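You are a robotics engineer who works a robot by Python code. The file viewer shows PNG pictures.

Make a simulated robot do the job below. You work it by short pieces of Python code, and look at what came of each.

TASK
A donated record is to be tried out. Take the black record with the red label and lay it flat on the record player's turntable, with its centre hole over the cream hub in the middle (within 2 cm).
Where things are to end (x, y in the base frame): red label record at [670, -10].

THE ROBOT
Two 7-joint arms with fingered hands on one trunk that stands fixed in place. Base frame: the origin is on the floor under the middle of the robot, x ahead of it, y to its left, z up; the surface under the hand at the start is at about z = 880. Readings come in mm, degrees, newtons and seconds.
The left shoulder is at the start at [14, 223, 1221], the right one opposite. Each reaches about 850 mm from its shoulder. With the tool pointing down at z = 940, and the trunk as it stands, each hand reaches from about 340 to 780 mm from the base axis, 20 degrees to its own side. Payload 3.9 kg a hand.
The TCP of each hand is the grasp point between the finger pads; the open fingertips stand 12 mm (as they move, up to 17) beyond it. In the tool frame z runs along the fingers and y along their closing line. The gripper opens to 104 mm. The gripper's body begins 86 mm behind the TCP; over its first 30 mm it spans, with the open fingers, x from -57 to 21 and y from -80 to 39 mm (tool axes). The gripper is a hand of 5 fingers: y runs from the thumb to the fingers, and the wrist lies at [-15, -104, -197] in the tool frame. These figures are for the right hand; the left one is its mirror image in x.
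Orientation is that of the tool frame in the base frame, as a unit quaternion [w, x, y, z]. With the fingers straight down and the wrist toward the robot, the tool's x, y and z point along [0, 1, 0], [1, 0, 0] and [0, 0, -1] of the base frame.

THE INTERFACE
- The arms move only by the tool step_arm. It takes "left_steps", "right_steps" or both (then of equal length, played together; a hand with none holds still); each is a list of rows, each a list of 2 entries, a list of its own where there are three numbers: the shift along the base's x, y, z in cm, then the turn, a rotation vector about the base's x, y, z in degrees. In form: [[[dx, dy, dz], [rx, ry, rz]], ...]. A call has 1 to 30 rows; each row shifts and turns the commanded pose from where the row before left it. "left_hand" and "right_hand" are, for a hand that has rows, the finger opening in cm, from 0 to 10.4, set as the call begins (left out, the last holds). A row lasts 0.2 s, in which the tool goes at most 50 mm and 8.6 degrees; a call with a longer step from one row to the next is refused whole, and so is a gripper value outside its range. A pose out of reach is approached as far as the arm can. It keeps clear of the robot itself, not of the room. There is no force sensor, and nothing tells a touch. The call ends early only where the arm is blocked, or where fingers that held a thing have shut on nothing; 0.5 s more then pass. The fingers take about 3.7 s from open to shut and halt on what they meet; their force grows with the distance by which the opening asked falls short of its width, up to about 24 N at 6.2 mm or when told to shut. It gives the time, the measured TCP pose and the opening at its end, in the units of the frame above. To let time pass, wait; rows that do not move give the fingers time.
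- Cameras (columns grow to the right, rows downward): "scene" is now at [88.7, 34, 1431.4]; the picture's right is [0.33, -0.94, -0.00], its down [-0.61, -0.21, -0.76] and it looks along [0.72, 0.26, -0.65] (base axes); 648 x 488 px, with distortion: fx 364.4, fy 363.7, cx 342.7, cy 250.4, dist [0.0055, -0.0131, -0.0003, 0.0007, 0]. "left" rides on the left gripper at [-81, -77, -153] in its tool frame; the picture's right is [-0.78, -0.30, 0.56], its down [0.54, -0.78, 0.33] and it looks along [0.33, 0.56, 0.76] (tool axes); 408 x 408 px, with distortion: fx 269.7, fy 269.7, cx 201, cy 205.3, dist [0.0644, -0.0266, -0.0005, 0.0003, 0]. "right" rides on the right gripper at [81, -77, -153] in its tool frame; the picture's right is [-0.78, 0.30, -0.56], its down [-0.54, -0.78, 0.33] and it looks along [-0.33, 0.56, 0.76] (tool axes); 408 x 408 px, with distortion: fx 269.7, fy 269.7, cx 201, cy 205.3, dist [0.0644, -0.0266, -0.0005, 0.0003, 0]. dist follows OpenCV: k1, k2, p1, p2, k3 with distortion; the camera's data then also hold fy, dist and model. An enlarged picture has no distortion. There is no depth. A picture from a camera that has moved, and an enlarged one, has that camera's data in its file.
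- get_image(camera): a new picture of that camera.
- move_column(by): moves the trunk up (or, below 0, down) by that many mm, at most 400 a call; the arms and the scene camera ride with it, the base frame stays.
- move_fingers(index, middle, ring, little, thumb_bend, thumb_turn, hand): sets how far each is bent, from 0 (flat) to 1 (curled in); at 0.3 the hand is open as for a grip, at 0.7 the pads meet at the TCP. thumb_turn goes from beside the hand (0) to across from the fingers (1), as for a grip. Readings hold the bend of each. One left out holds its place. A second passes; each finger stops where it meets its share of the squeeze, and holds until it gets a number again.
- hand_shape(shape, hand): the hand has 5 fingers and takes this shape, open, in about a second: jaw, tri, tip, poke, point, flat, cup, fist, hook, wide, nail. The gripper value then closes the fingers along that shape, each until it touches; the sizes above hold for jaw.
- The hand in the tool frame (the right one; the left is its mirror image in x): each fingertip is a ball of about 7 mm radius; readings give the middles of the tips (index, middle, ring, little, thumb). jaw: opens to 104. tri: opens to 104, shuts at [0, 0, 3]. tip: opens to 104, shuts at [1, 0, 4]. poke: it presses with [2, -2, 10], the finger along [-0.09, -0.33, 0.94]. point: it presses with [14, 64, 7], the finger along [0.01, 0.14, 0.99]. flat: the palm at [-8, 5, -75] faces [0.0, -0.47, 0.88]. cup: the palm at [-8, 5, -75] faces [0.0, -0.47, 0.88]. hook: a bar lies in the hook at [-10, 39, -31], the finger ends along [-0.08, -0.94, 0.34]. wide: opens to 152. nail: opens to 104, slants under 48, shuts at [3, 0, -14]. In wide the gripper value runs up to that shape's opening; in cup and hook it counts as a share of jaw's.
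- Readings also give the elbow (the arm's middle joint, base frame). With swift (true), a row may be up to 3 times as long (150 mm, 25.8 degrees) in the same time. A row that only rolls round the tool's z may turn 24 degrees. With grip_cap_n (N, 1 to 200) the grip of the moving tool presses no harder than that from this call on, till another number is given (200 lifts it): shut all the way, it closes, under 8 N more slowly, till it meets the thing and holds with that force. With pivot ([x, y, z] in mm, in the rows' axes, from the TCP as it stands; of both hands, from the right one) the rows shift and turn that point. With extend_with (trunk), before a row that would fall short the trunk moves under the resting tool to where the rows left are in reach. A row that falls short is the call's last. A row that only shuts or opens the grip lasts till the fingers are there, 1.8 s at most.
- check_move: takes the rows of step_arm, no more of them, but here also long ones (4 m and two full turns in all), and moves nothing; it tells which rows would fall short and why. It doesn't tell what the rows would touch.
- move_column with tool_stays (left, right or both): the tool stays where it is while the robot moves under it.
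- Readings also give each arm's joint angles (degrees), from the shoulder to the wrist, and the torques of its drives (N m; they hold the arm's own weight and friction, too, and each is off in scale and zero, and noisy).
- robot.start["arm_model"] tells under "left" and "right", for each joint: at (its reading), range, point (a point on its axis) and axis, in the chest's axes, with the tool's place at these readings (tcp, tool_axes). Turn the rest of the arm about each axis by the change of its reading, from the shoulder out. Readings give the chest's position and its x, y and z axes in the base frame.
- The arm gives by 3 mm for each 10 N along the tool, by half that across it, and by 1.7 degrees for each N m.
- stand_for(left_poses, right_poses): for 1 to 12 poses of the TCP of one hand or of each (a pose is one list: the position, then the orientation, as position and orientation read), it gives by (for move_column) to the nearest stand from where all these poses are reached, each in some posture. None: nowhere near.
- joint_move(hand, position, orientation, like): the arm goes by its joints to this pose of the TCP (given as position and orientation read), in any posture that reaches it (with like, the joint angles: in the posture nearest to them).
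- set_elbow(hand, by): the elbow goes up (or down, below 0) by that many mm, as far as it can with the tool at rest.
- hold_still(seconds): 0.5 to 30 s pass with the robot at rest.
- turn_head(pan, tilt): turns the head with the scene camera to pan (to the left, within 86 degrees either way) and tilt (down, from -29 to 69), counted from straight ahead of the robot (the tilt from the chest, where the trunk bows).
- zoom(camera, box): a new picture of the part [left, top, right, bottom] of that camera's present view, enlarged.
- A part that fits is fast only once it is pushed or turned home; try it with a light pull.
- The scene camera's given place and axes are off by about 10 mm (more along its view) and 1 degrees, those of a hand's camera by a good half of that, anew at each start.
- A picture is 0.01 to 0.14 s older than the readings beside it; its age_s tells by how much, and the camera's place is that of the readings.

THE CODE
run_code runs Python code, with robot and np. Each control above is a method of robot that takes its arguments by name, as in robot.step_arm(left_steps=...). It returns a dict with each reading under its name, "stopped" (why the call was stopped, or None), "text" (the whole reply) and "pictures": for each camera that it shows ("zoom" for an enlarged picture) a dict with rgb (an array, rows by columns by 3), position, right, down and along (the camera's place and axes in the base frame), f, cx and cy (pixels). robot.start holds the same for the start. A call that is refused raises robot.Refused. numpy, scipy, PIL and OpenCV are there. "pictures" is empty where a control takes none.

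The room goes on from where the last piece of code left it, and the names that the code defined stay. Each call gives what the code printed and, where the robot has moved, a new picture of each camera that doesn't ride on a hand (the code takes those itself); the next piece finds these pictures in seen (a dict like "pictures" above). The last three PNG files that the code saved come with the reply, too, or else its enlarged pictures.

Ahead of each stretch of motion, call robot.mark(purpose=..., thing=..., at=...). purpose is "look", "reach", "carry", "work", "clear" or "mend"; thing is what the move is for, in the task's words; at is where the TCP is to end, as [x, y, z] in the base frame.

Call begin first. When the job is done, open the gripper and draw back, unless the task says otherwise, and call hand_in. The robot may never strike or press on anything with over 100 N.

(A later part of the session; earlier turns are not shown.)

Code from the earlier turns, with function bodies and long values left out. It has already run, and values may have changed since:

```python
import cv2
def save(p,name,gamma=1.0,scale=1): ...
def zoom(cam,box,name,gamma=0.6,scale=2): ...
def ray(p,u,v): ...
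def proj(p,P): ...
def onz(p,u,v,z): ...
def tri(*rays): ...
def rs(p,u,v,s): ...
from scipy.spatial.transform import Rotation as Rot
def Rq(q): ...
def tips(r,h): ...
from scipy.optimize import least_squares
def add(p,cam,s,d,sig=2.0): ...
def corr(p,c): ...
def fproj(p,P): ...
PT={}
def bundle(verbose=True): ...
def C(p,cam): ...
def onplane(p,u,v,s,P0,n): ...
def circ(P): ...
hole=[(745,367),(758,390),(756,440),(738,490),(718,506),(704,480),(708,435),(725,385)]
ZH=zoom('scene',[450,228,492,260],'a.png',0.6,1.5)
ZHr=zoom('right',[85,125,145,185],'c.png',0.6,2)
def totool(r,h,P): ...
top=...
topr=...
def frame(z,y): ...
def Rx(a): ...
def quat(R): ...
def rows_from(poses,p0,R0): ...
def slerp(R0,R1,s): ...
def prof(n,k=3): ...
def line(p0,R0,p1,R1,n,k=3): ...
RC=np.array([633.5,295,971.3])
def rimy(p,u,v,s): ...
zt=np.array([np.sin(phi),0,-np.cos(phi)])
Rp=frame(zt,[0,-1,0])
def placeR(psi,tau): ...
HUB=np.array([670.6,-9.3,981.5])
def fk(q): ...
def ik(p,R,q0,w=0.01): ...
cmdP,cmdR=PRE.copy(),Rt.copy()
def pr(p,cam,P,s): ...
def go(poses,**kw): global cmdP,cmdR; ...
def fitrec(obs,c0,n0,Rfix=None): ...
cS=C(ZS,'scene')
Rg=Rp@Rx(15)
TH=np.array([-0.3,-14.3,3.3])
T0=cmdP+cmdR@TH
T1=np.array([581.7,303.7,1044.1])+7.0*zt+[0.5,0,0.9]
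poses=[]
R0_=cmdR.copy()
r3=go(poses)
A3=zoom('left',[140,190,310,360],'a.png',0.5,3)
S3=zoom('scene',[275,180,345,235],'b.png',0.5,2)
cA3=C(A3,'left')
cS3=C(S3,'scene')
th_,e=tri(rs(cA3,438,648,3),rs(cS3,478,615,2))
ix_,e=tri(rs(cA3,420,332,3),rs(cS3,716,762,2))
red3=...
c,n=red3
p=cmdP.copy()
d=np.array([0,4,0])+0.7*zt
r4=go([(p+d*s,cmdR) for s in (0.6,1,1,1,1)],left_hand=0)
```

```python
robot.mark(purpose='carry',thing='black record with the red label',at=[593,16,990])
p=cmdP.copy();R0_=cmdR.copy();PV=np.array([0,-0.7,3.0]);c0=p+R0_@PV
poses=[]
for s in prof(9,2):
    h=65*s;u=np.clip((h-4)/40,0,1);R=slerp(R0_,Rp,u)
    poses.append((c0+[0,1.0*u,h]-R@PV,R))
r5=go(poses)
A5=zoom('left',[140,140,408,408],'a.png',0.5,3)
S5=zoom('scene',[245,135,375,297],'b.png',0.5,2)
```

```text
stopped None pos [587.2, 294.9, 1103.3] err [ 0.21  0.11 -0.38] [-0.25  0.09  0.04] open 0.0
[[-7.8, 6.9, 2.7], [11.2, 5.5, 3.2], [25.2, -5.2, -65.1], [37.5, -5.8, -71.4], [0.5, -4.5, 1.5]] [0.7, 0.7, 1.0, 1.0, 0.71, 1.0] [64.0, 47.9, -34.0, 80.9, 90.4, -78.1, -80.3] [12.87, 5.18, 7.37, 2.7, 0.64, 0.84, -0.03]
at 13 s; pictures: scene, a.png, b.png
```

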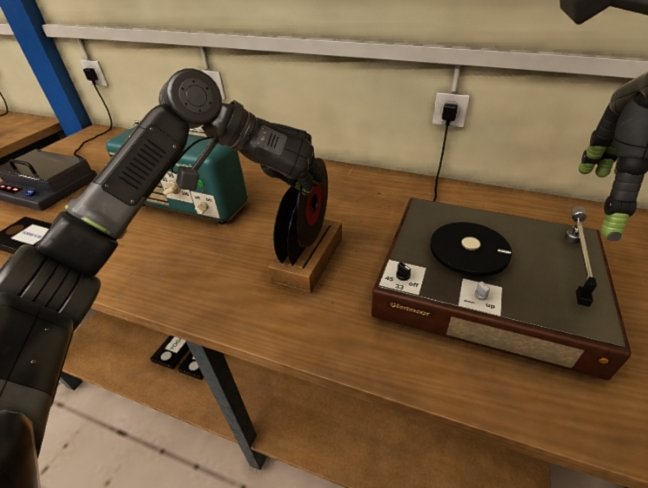

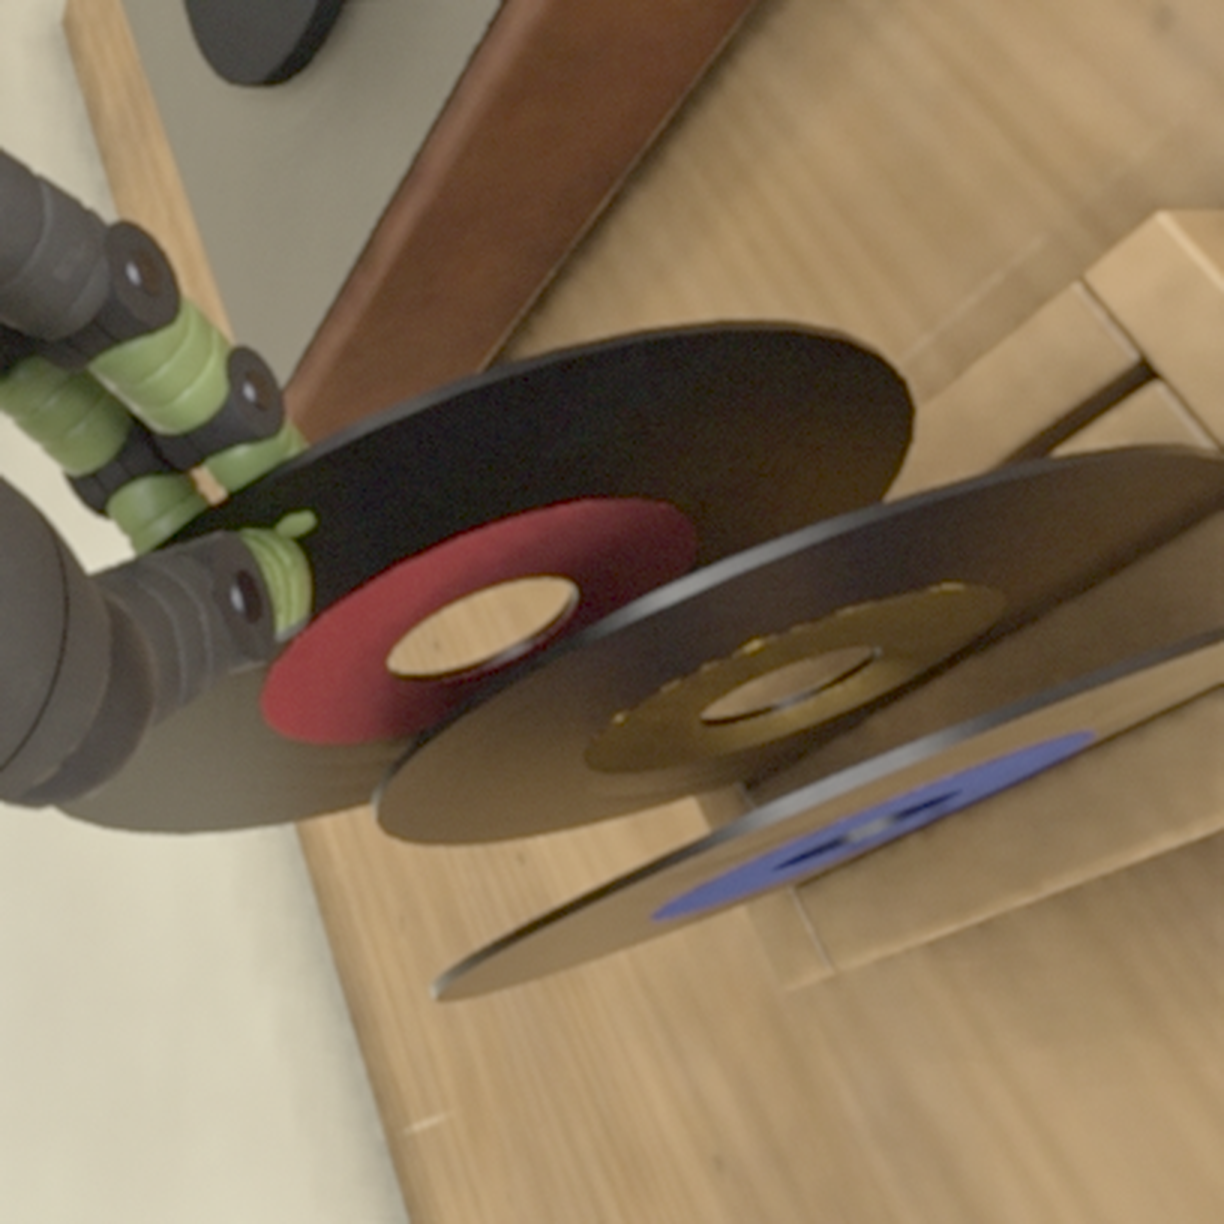

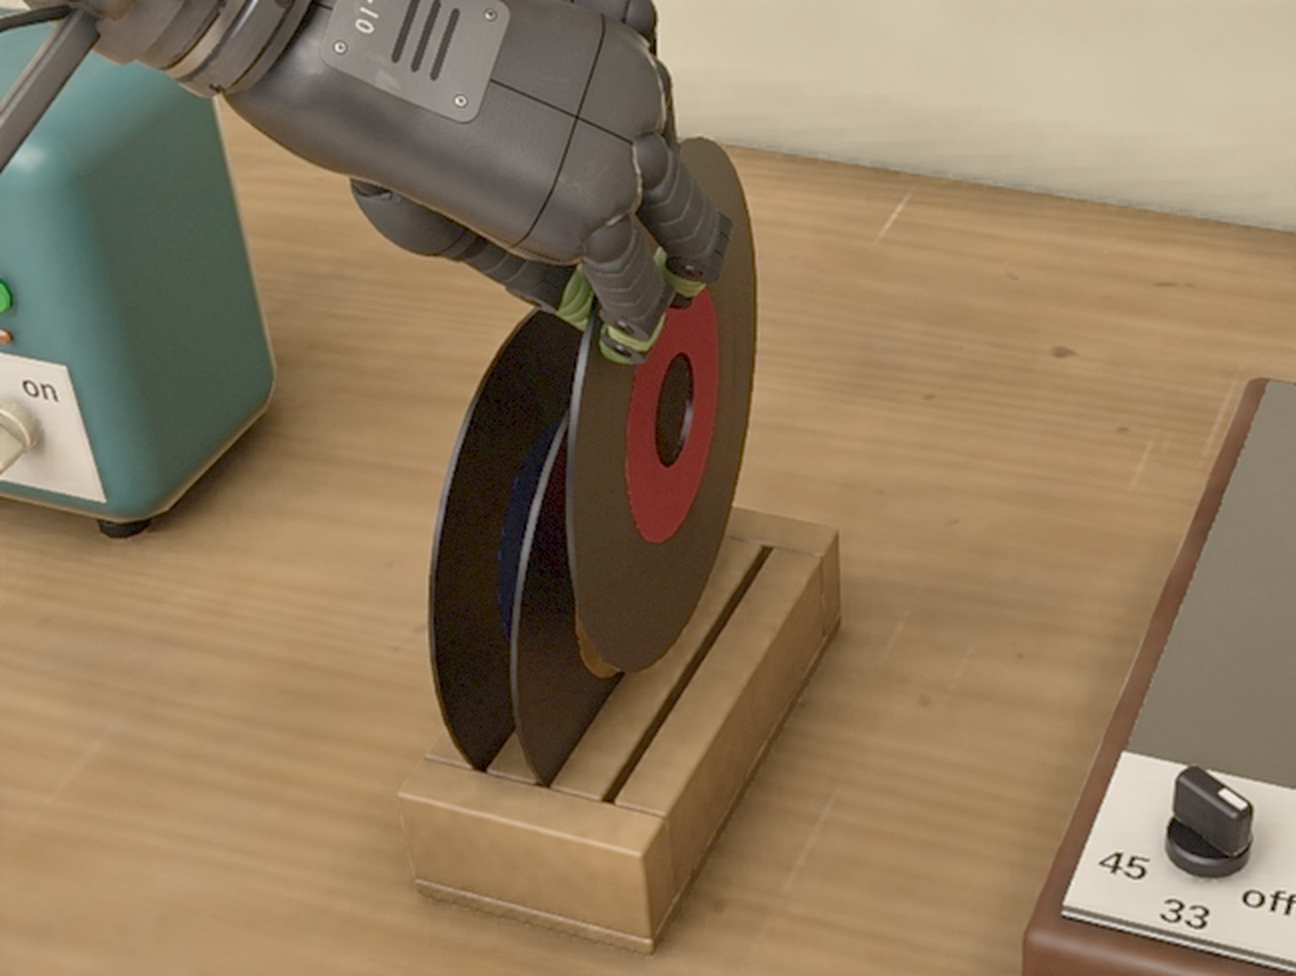

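```python
cA5=C(A5,'left');cS5=C(S5,'scene')
c,n=fitrec([(cS5,2,[(585,350),(574,420),(569,500),(573,570),(585,625)],'rim',0),(cS5,2,[(637,672),(680,638),(715,570),(740,470),(754,370),(757,270),(748,195),(725,152),(700,138)],'rim',-1.5),(cS5,2,[(681,353),(693,385),(690,430),(669,466),(656,435),(661,385)],'hole',-1.5),
 (cA5,3,[(230,502),(340,439),(470,384),(600,346),(750,325)],'rim',0),(cA5,3,[(914,415),(897,480),(300,822),(190,833),(90,822)],'rim',1.5),(cA5,3,[(387,665),(420,680),(500,665),(560,628),(579,595),(550,574),(490,586),(425,622)],'hole',1.5)],RC+[0,8,65],[0,1,0])
print('in tool',totool(r5,'left',c),n@Rq(r5['left_orientation']))
Rh,a=placeR(162,10)
H=HUB+72*a+[0,0,135]
def carry(n=22):
    out=[];p0=cmdP.copy();M=np.array([590,215,1175.])
    for s in prof(n,4):
        P=(1-s)**2*p0+2*s*(1-s)*M+s*s*H
        out.append((P,slerp(cmdR,Rh,np.clip((s-0.08)/0.92,0,1))))
    return out
poses=carry()
th=np.linspace(0,2*np.pi,73)
def disc(P,R,droop):
    Q=np.c_[87.5*np.cos(th),0*th,79+87.5*np.sin(th)]@Rx(droop).T+[0,0,2.5];return P+Q@R.T
for P,R in poses:
    s=''
    for dr in(7,30):
        Q=disc(P,R,dr);lo=Q[Q[:,2]<1062]
        s+=' | low %s ymax_low %s'%(Q[Q[:,2].argmin()].round(0),lo[:,1].max().round(0) if len(lo) else None)
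    print(P.round(0),s,'cam',(P+R@[-81,-77,-153]).round(0),'wrist',(P+R@[15,-104,-197]).round(0))
Rpl,a=placeR(162,28)
print(robot.check_move(left_steps=rows_from(poses+[(HUB+83*a+[0,0,10],Rpl),(HUB+130*a+[0,0,40],Rpl),(HUB+230*a+[0,60,150],Rpl)],cmdP,cmdR))['text'])
```

```text
centre [ 630.91  297.34 1038.04] normal [-6.  99.8  0.2] R 86.8 rms 0.43
in tool [-1.49 -2.7  78.52] [-0.05 -1.   -0.04]
[ 587.  293. 1105.]  | low [633. 311. 952.] ymax_low 313.0 | low [615. 366. 967.] ymax_low 376.0 cam [ 433.  370. 1184.] wrist [ 486.  397. 1275.]
[ 587.  289. 1108.]  | low [633. 308. 955.] ymax_low 310.0 | low [615. 362. 970.] ymax_low 373.0 cam [ 433.  366. 1187.] wrist [ 486.  393. 1278.]
[ 587.  284. 1113.]  | low [634. 302. 959.] ymax_low 304.0 | low [615. 357. 975.] ymax_low 367.0 cam [ 433.  361. 1191.] wrist [ 487.  388. 1283.]
[ 588.  276. 1118.]  | low [636. 288. 964.] ymax_low 292.0 | low [616. 343. 977.] ymax_low 355.0 cam [ 431.  353. 1191.] wrist [ 483.  385. 1281.]
[ 588.  265. 1124.]  | low [639. 266. 971.] ymax_low 280.0 | low [618. 321. 978.] ymax_low 338.0 cam [ 427.  342. 1187.] wrist [ 475.  384. 1275.]
[ 589.  253. 1129.]  | low [644. 243. 978.] ymax_low 267.0 | low [620. 298. 980.] ymax_low 321.0 cam [ 423.  330. 1182.] wrist [ 468.  380. 1267.]
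[ 589.  241. 1133.]  | low [641. 219. 985.] ymax_low 252.0 | low [629. 277. 982.] ymax_low 306.0 cam [ 420.  315. 1176.] wrist [ 461.  375. 1257.]
[ 590.  228. 1137.]  | low [646. 195. 992.] ymax_low 236.0 | low [632. 253. 984.] ymax_low 290.0 cam [ 417.  299. 1169.] wrist [ 454.  367. 1246.]
[ 591.  214. 1140.]  | low [651. 172. 999.] ymax_low 217.0 | low [636. 228. 986.] ymax_low 274.0 cam [ 415.  281. 1162.] wrist [ 447.  356. 1234.]
[ 591.  200. 1141.]  | low [ 657.  148. 1006.] ymax_low 201.0 | low [640. 202. 988.] ymax_low 257.0 cam [ 413.  262. 1154.] wrist [ 440.  344. 1220.]
[ 592.  184. 1143.]  | low [ 670.  126. 1014.] ymax_low 180.0 | low [651. 180. 991.] ymax_low 239.0 cam [ 411.  240. 1146.] wrist [ 434.  329. 1205.]
[ 593.  168. 1143.]  | low [ 676.  103. 1021.] ymax_low 157.0 | low [656. 153. 993.] ymax_low 219.0 cam [ 410.  218. 1138.] wrist [ 428.  312. 1190.]
[ 594.  152. 1142.]  | low [ 682.   79. 1029.] ymax_low 133.0 | low [661. 126. 996.] ymax_low 203.0 cam [ 410.  193. 1129.] wrist [ 423.  292. 1173.]
[ 595.  134. 1141.]  | low [ 689.   56. 1036.] ymax_low 113.0 | low [672. 104. 999.] ymax_low 183.0 cam [ 410.  168. 1120.] wrist [ 419.  270. 1156.]
[ 596.  116. 1139.]  | low [ 695.   32. 1043.] ymax_low 87.0 | low [ 678.   77. 1001.] ymax_low 166.0 cam [ 410.  140. 1111.] wrist [ 415.  246. 1139.]
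[ 597.   97. 1136.]  | low [ 708.   13. 1050.] ymax_low 60.0 | low [ 688.   55. 1004.] ymax_low 148.0 cam [ 411.  112. 1102.] wrist [ 411.  219. 1121.]
[ 598.   77. 1132.]  | low [ 720.   -4. 1056.] ymax_low 33.0 | low [ 699.   34. 1006.] ymax_low 126.0 cam [ 413.   82. 1093.] wrist [ 409.  191. 1103.]
[ 600.   56. 1128.]  | low [ 731.  -21. 1061.] ymax_low -8.0 | low [ 709.   13. 1008.] ymax_low 112.0 cam [ 415.   51. 1085.] wrist [ 407.  160. 1084.]
[ 601.   39. 1124.]  | low [ 740.  -32. 1064.] ymax_low None | low [ 717.   -2. 1009.] ymax_low 97.0 cam [ 417.   26. 1078.] wrist [ 406.  134. 1070.]
[ 601.   26. 1120.]  | low [ 747.  -38. 1066.] ymax_low None | low [ 720.  -18. 1009.] ymax_low 86.0 cam [ 419.    6. 1072.] wrist [ 405.  114. 1059.]
[ 602.   17. 1118.]  | low [ 752.  -40. 1067.] ymax_low None | low [ 725.  -22. 1009.] ymax_low 77.0 cam [ 420.   -7. 1069.] wrist [ 405.  100. 1052.]
[ 602.   13. 1116.]  | low [ 756.  -37. 1067.] ymax_low None | low [ 726.  -27. 1009.] ymax_low 75.0 cam [ 421.  -13. 1067.] wrist [ 405.   93. 1048.]
every row is in reach
left fingertips at the last pose, as now bent (base frame): [[454.0, 112.0, 1135.0], [461.0, 130.0, 1133.0], [403.0, 164.0, 1157.0], [401.0, 177.0, 1159.0], [451.0, 122.0, 1125.0]]
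at 13 s; pictures: scene
```

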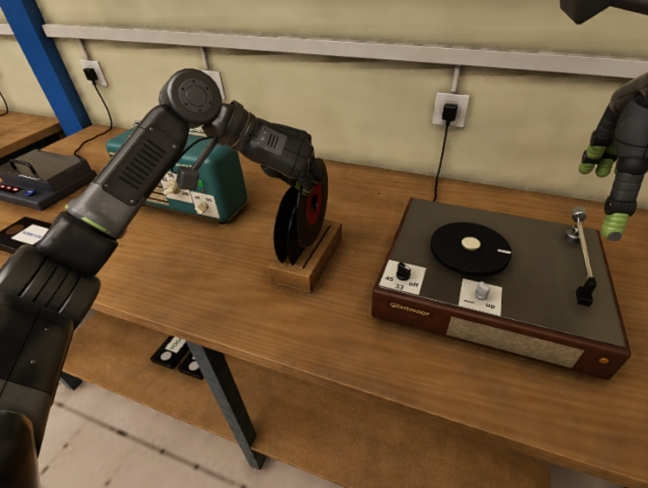

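```python
H=HUB+74*a+[0,0,120]
r6=go(carry(24))
print(r6['left_elbow'],r6['chest position'])
A6=zoom('left',[0,0,408,408],'a.png',0.6,3)
S6=zoom('scene',[370,130,610,330],'b.png',0.5,2)
R6=zoom('right',[0,60,240,300],'c.png',0.5,3)
```

```text
stopped None pos [599.5, 13.6, 1102.6] err [-0.72  0.03  1.1 ] [ 0.3   0.17 -0.04] open 0.0
[[-6.6, 8.1, 4.5], [10.5, 4.4, 4.0], [24.3, -3.6, -65.5], [37.5, -5.8, -71.4], [1.2, -4.1, 2.2]] [0.7, 0.71, 1.0, 1.0, 0.72, 1.0] [19.4, -5.7, -17.6, 96.7, 32.0, 0.7, -31.9] [10.23, -3.89, 0.15, 7.25, -0.03, 0.98, 0.0]
[134.1, 185.7, 921.8] [-25.4, 0.0, 1221.2]
at 19 s; pictures: scene, a.png, b.png, c.png
```

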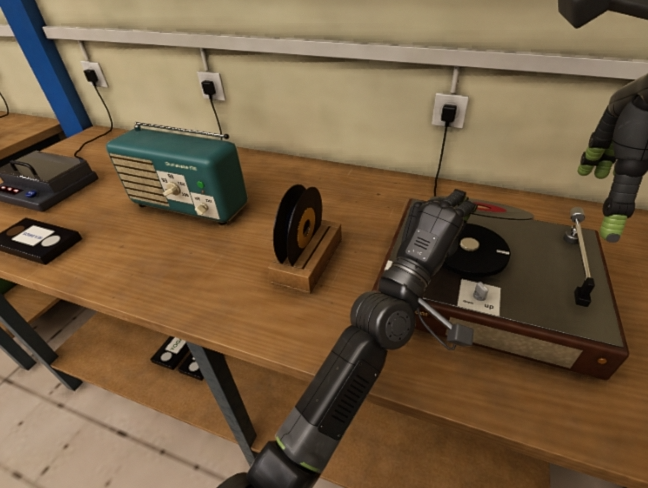

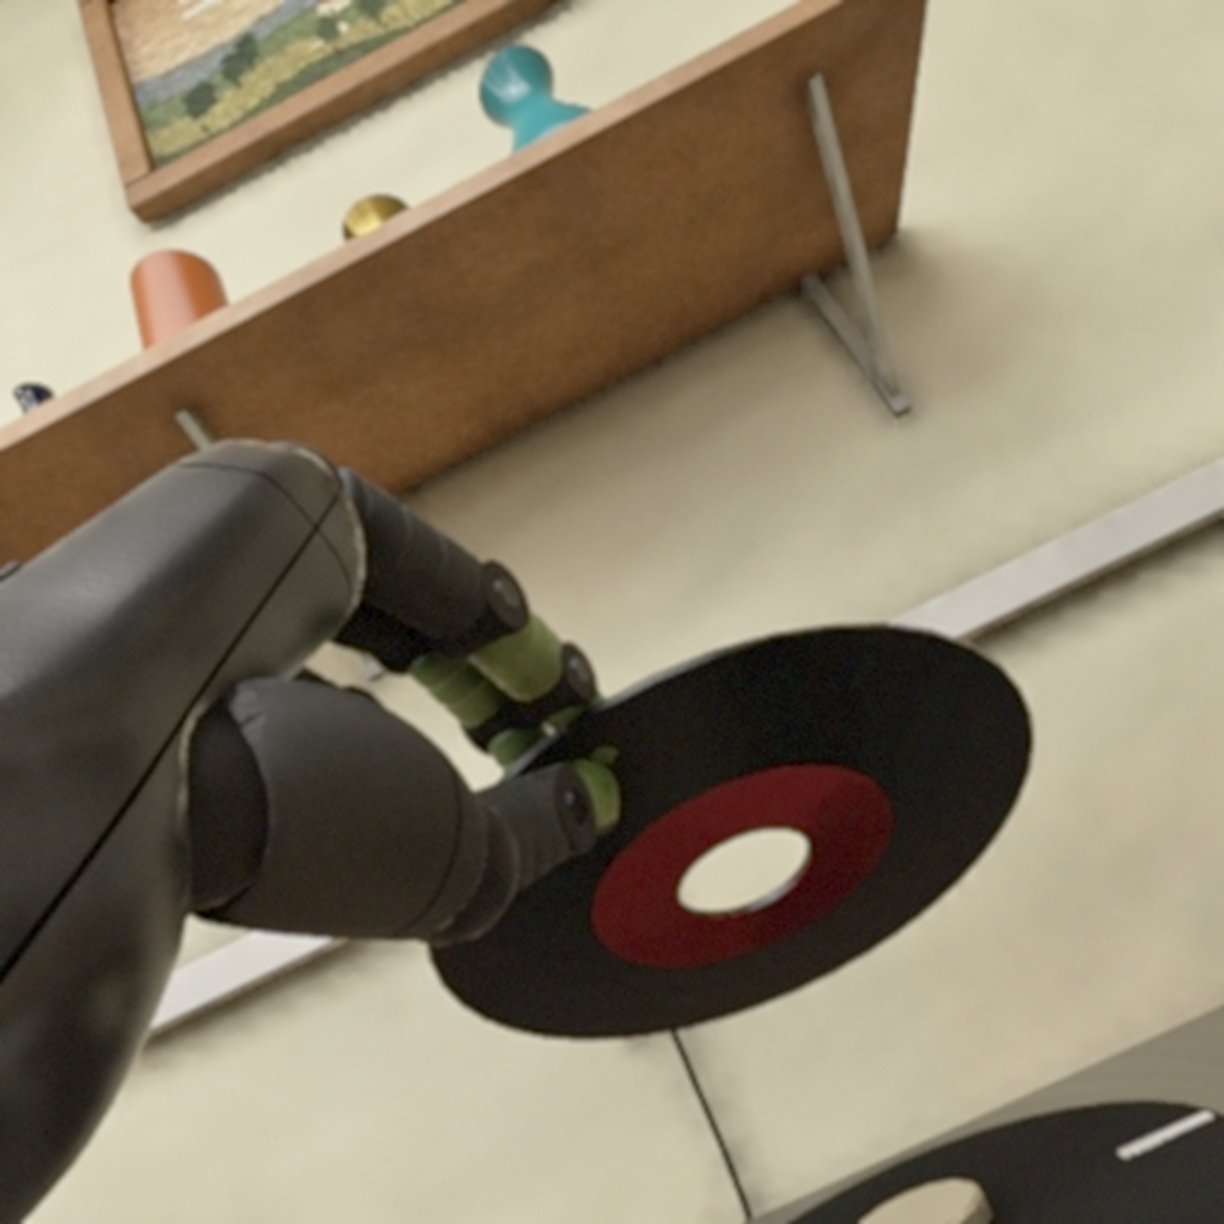

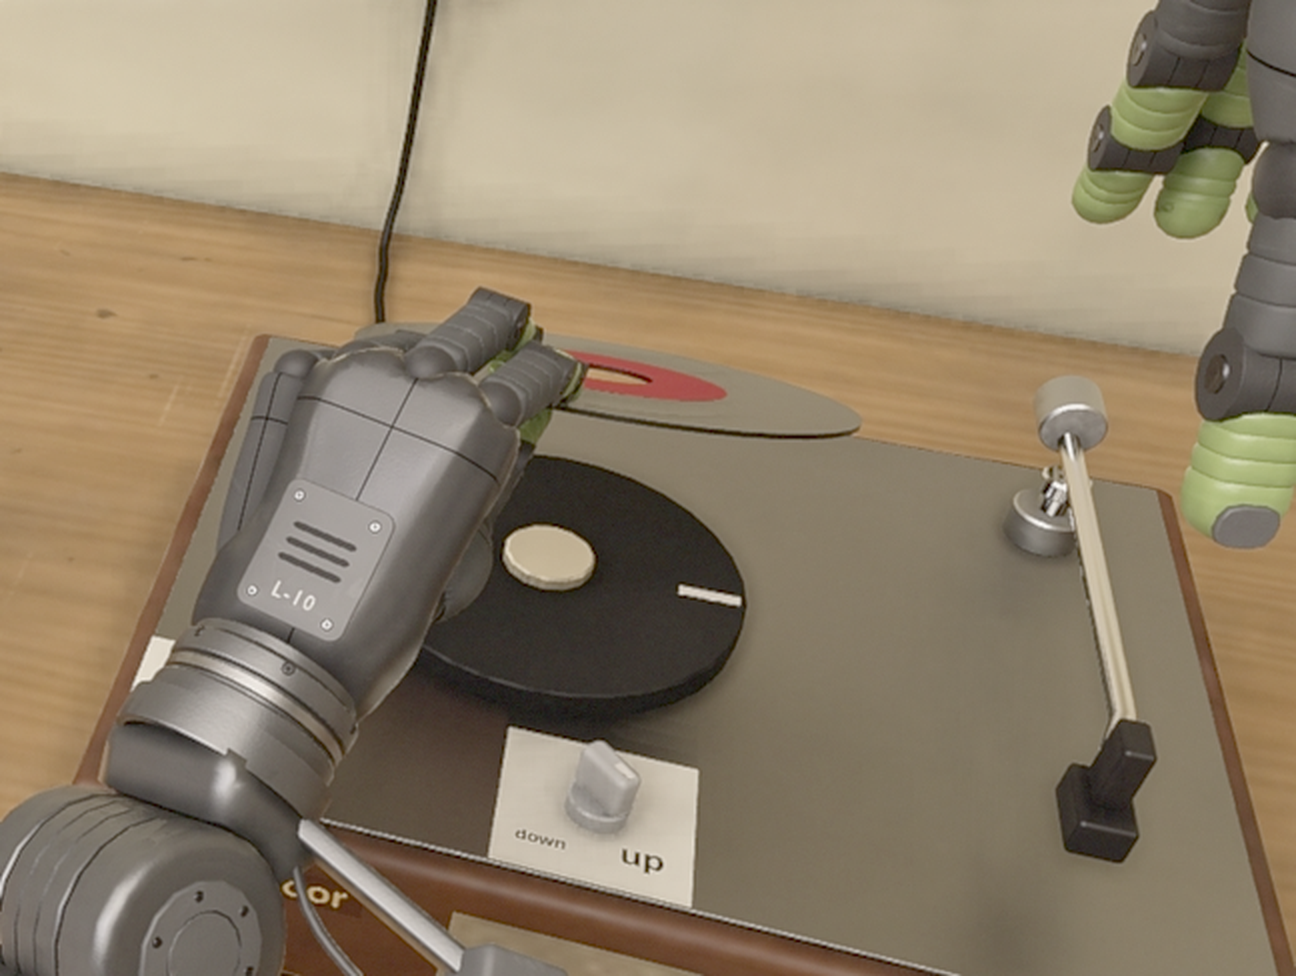

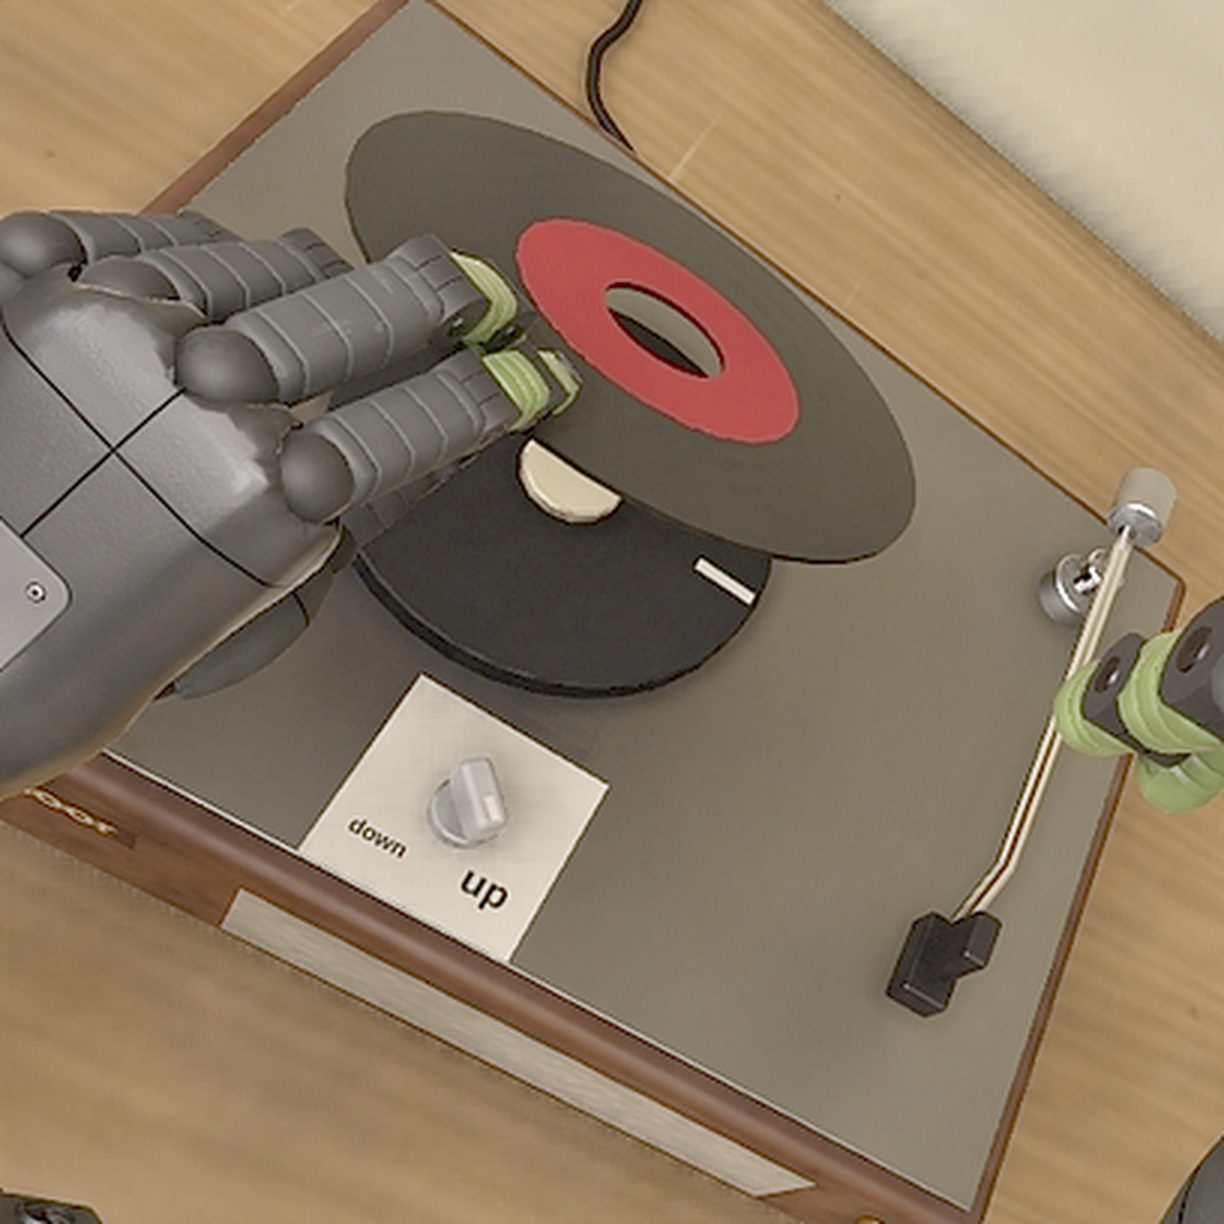

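```python
cA6=C(A6,'left');cS6=C(S6,'scene');cR6=C(R6,'right')
print('hub pred',pr(S6,'scene',PT['hub'],2),pr(R6,'right',[PT['hub'],PT['lab tl'],PT['lab tr'],PT['mark in']],3),pr(A6,'left',[PT['mark in'],PT['mark out']],3))
c,n=fitrec([(cR6,3,[(346,190),(370,132),(430,111),(540,131),(660,190),(780,283),(870,385),(915,490),(890,545),(830,562)],'rim',1.5),(cR6,3,[(605,297),(625,281),(670,295),(710,332),(724,365),(705,378),(660,363),(622,329)],'hole',1.5),
 (cS6,2,[(620,345),(720,364),(810,390),(860,421)],'rim',1.5),(cS6,2,[(800,438),(700,434),(600,420)],'rim',-1.5),
 (cA6,3,[(1031,740),(1000,830),(900,930),(780,998),(660,1032),(560,1035),(470,1005),(435,960),(950,640),(1010,685)],'rim',-1.0),(cA6,3,[(677,893),(700,852),(770,825),(811,850),(785,894),(715,916)],'hole',-1.5)],[670,-9,1065],[0.45,-0.12,0.88])
print('in tool',totool(r6,'left',c),n@Rq(r6['left_orientation']))
for P in tips(r6,'left')[[0,1,4]]:
    d=P-c;print(P,'off plane',round(d@n,1),'radial',np.linalg.norm(d-n*(d@n)).round(1))
cH=C(ZH,'scene');cHr=C(ZHr,'right')
for z in(986,987,988):
    print(z,circ(np.array([onplane(cH,u,v,1.5,[0,0,z],np.array([0,0,1])) for u,v in top])[:,:2])[0],circ(np.array([onplane(cHr,u,v,2,[0,0,z],np.array([0,0,1])) for u,v in topr])[:,:2])[0])
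Rm=Rq(r6['left_orientation']);Pm=np.array(r6['left_position'])
for nm,uv,x in[('thumb IP',(573,803),-8),('thumb MCP low',(455,945),0),('thenar low',(330,937),0),('thenar low2',(200,918),0),('body',(150,1030),-5),('body',(40,1200),-5)]:
    print(nm,totool(r6,'left',onplane(cA6,*uv,3,Pm+Rm[:,0]*x,Rm[:,0])))
```

```text
hub pred [[549.12 553.36]] [[581.73 468.12]
 [431.09 671.29]
 [616.82 783.01]
 [705.82 561.68]] [[1126.82 1161.95]
 [1214.53 1121.11]]
centre [ 662.47   -8.11 1075.52] normal [41.  -0.1 91.2] R 85.7 rms 1.1
in tool [ -1.25 -14.78  70.36] [0.13 0.97 0.22]
[ 603.03    5.48 1109.74] off plane 6.8 radial 69.6
[ 607.23   22.11 1106.26] off plane 5.4 radial 69.9
[ 601.24   14.31 1098.18] off plane -4.5 radial 68.9
986 [671.19  -9.32] [670.34  -9.47]
987 [669.9   -9.23] [669.65  -9.48]
988 [668.6   -9.13] [668.95  -9.49]
thumb IP [ -8.   -13.7  -14.95]
thumb MCP low [  0.   -38.79 -46.39]
thenar low [  0.   -38.51 -69.55]
thenar low2 [ -0.   -37.06 -87.56]
body [ -5.   -50.38 -96.31]
body [  -5.    -62.54 -105.  ]
at 19 s; pictures: none, as the robot has not moved
```

```python
def reg(p,cam,s,d):
    p0=C(p,cam)
    def f(x):
        q=corr(p0,x);r=[((fproj(q,PT[k])+.5)*s-.5-uv)/1.0 for k,uv in d.items()]
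        return np.r_[np.concatenate(r),x/[.7,.7,.7,.2,.2,.2]]
    o=least_squares(f,np.zeros(6));print('reg',cam,o.x,np.abs(o.fun[:-6]).max().round(1));return corr(p0,o.x)
cR6=reg(R6,'right',3,{'lab tl':(422,675),'lab tr':(608,786),'lab bl':(300,848),'lab br':(510,962),'mark in':(698,565),'mark out':(752,599),'grill tl':(242,890),'grill tr':(814,1186),'deck fr':(1176,583)})
cS6=reg(S6,'scene',2,{'lab tl':(509,727),'lab tr':(699,768),'lab bl':(490,856),'lab br':(693,905),'mark in':(679,590),'mark out':(741,601),'hub':(549,554),'deck fl':(271,337),'deck fr':(1156,490)})
oR=[(cR6,3,[(346,190),(370,132),(430,111),(540,131),(660,190),(780,283),(870,385),(915,490),(890,545),(830,562)],'rim',1.5),(cR6,3,[(605,297),(625,281),(670,295),(710,332),(724,365),(705,378),(660,363),(622,329)],'hole',1.5)]
oS=[(cS6,2,[(620,345),(720,364),(810,390),(860,421)],'rim',1.5),(cS6,2,[(800,438),(700,434),(600,420)],'rim',-1.5)]
g=cv2.resize(A6['rgb'],None,fx=3,fy=3,interpolation=cv2.INTER_CUBIC).astype(float)[...,1]
from scipy.ndimage import map_coordinates
def edge(g,c0,ang,r0,r1,sign):
    t=np.arange(r0,r1,0.5);d=np.array([np.cos(np.radians(ang)),np.sin(np.radians(ang))]);P=np.array(c0)+np.outer(t,d)
    v=map_coordinates(cv2.GaussianBlur(g,(0,0),2),[P[:,1],P[:,0]],order=1);i=np.argmax(sign*np.gradient(v));return tuple(P[i])
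rimA=[edge(g,(742,868),a_,120,360,1) for a_ in (-50,-35,-20,0,30,60,100,130,145,158)]
holeA=[edge(g,(744,870),a_,20,90,-1) for a_ in (165,190,230,270,310,340)]
oA=[(cA6,3,rimA,'rim',-1.3),(cA6,3,holeA,'hole',-1.5),(cA6,3,[(560,735),(620,699),(690,665)],'rim',0)]
for nm,o in(('hand',oA),('right+scene',oR+oS),('all',oA+oR+oS)):
    c,n=fitrec(o,[665,-9,1072],[0.41,0,0.91],True)
    print(nm,'in tool',totool(r6,'left',c),n@Rq(r6['left_orientation']))
    for P in tips(r6,'left')[[0,1,4]]:
        d=P-c;print('   off plane',round(d@n,1),'radial',np.linalg.norm(d-n*(d@n)).round(1))
A6z=zoom('left',[140,190,250,300],'a.png',0.45,2.5)
```

```text
reg right [0.38 0.04 0.92 0.13 0.22 0.1 ] 1.8
reg scene [-0.14  0.58 -0.34  0.05  0.02  0.04] 1.6
centre [ 669.14   -9.13 1075.17] normal [39.7  0.9 91.8] R 87.3 rms 0.45
hand in tool [ -0.16 -13.95  76.97] [0.14 0.97 0.21]
   off plane 5.6 radial 75.8
   off plane 4.2 radial 75.9
   off plane -5.7 radial 75.2
centre [ 665.92   -8.57 1073.83] normal [40.8  0.6 91.3] R 87.3 rms 0.63
right+scene in tool [ -0.63 -15.84  74.03] [0.14 0.97 0.22]
   off plane 7.2 radial 73.4
   off plane 5.8 radial 73.5
   off plane -4.1 radial 72.7
centre [ 665.57   -8.72 1074.5 ] normal [40.   0.3 91.7] R 87.1 rms 0.9
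all in tool [ -0.87 -15.23  73.63] [0.13 0.97 0.21]
   off plane 7.3 radial 72.8
   off plane 5.9 radial 73.0
   off plane -4.0 radial 72.2
at 19 s; pictures: a.png
```

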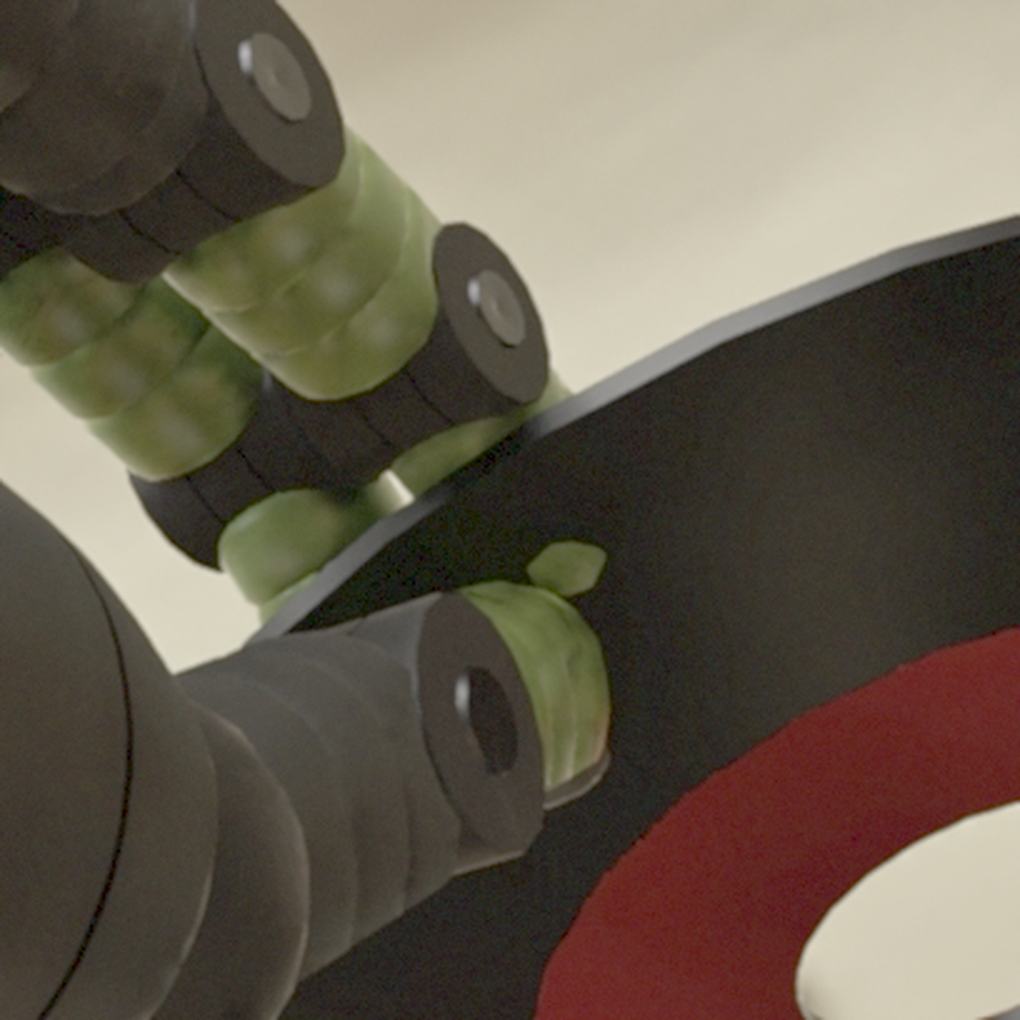

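```python
HUB=np.array([669.6,-9.3,981.5])
def Rz(a): return Rot.from_euler('z',a,degrees=True).as_matrix()
PV=np.array([0,1.1,3.2])
def pose(r_,z_,tau,roll,lat=0,pv=PV):
    R,a=placeR(162,tau);side=R[:,0].copy();R=R@Rz(roll)
    P=HUB+a*r_+side*lat;P[2]=z_;return (P-R@pv,R)
c0=cmdP+cmdR@PV;r0=(c0-HUB)@a;print(r0,c0)
from scipy.interpolate import PchipInterpolator
L=150.5;ks=[(c0[2],r0,10,0)]+[(983+L*np.sin(np.radians(b)),-75+L*np.cos(np.radians(b)),t,ro) for b,t,ro in((24,12,3),(18,17,4),(13,22,4),(8,26,4))]
ks=np.array(ks);ks[1,1]=64.5;f=PchipInterpolator(-ks[:,0],ks[:,1:])
poses=[]
for s in prof(14,4):
    z_=ks[0,0]+(ks[-1,0]-ks[0,0])*s;r_,t,ro=f(-z_);poses.append(pose(r_,z_,t,ro))
ck=robot.check_move(left_steps=rows_from(poses,cmdP,cmdR))['text'];print(ck)
if 'every row is in reach' in ck:
    r7=go(poses);print(tips(r7,'left'))
    A7=zoom('left',[140,170,378,408],'a.png',0.5,3)
    S7=zoom('scene',[405,195,535,293],'b.png',0.5,2)
    R7=zoom('right',[35,90,195,250],'c.png',0.5,3)
```

```text
69.70654567863205 [ 603.4    12.53 1102.03]
every row is in reach
left fingertips at the last pose, as now bent (base frame): [[600.0, 6.0, 1009.0], [605.0, 22.0, 1007.0], [548.0, 57.0, 1030.0], [546.0, 71.0, 1032.0], [597.0, 16.0, 999.0]]
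stopped None pos [595.6, 15.1, 1004.4] err [-0.42  0.41  0.04] [-0.21 -0.21 -0.14] open 0.0
[[-10.0, 5.8, 3.3], [10.5, 5.8, 2.9], [24.3, -3.6, -65.5], [37.5, -5.8, -71.4], [0.4, -6.6, 2.3]] [0.71, 0.71, 1.0, 1.0, 0.71, 1.0] [14.9, -5.4, -15.7, 95.5, 24.0, -10.2, -27.6] [8.74, -3.18, -0.5, 6.1, 0.03, 0.75, -0.07]
[[ 597.29    3.63 1007.58]
 [ 603.91   22.98 1008.99]
 [ 546.39   57.07 1031.07]
 [ 544.97   71.55 1032.46]
 [ 595.13   16.14  997.49]]
at 23 s; pictures: scene, a.png, b.png, c.png
```

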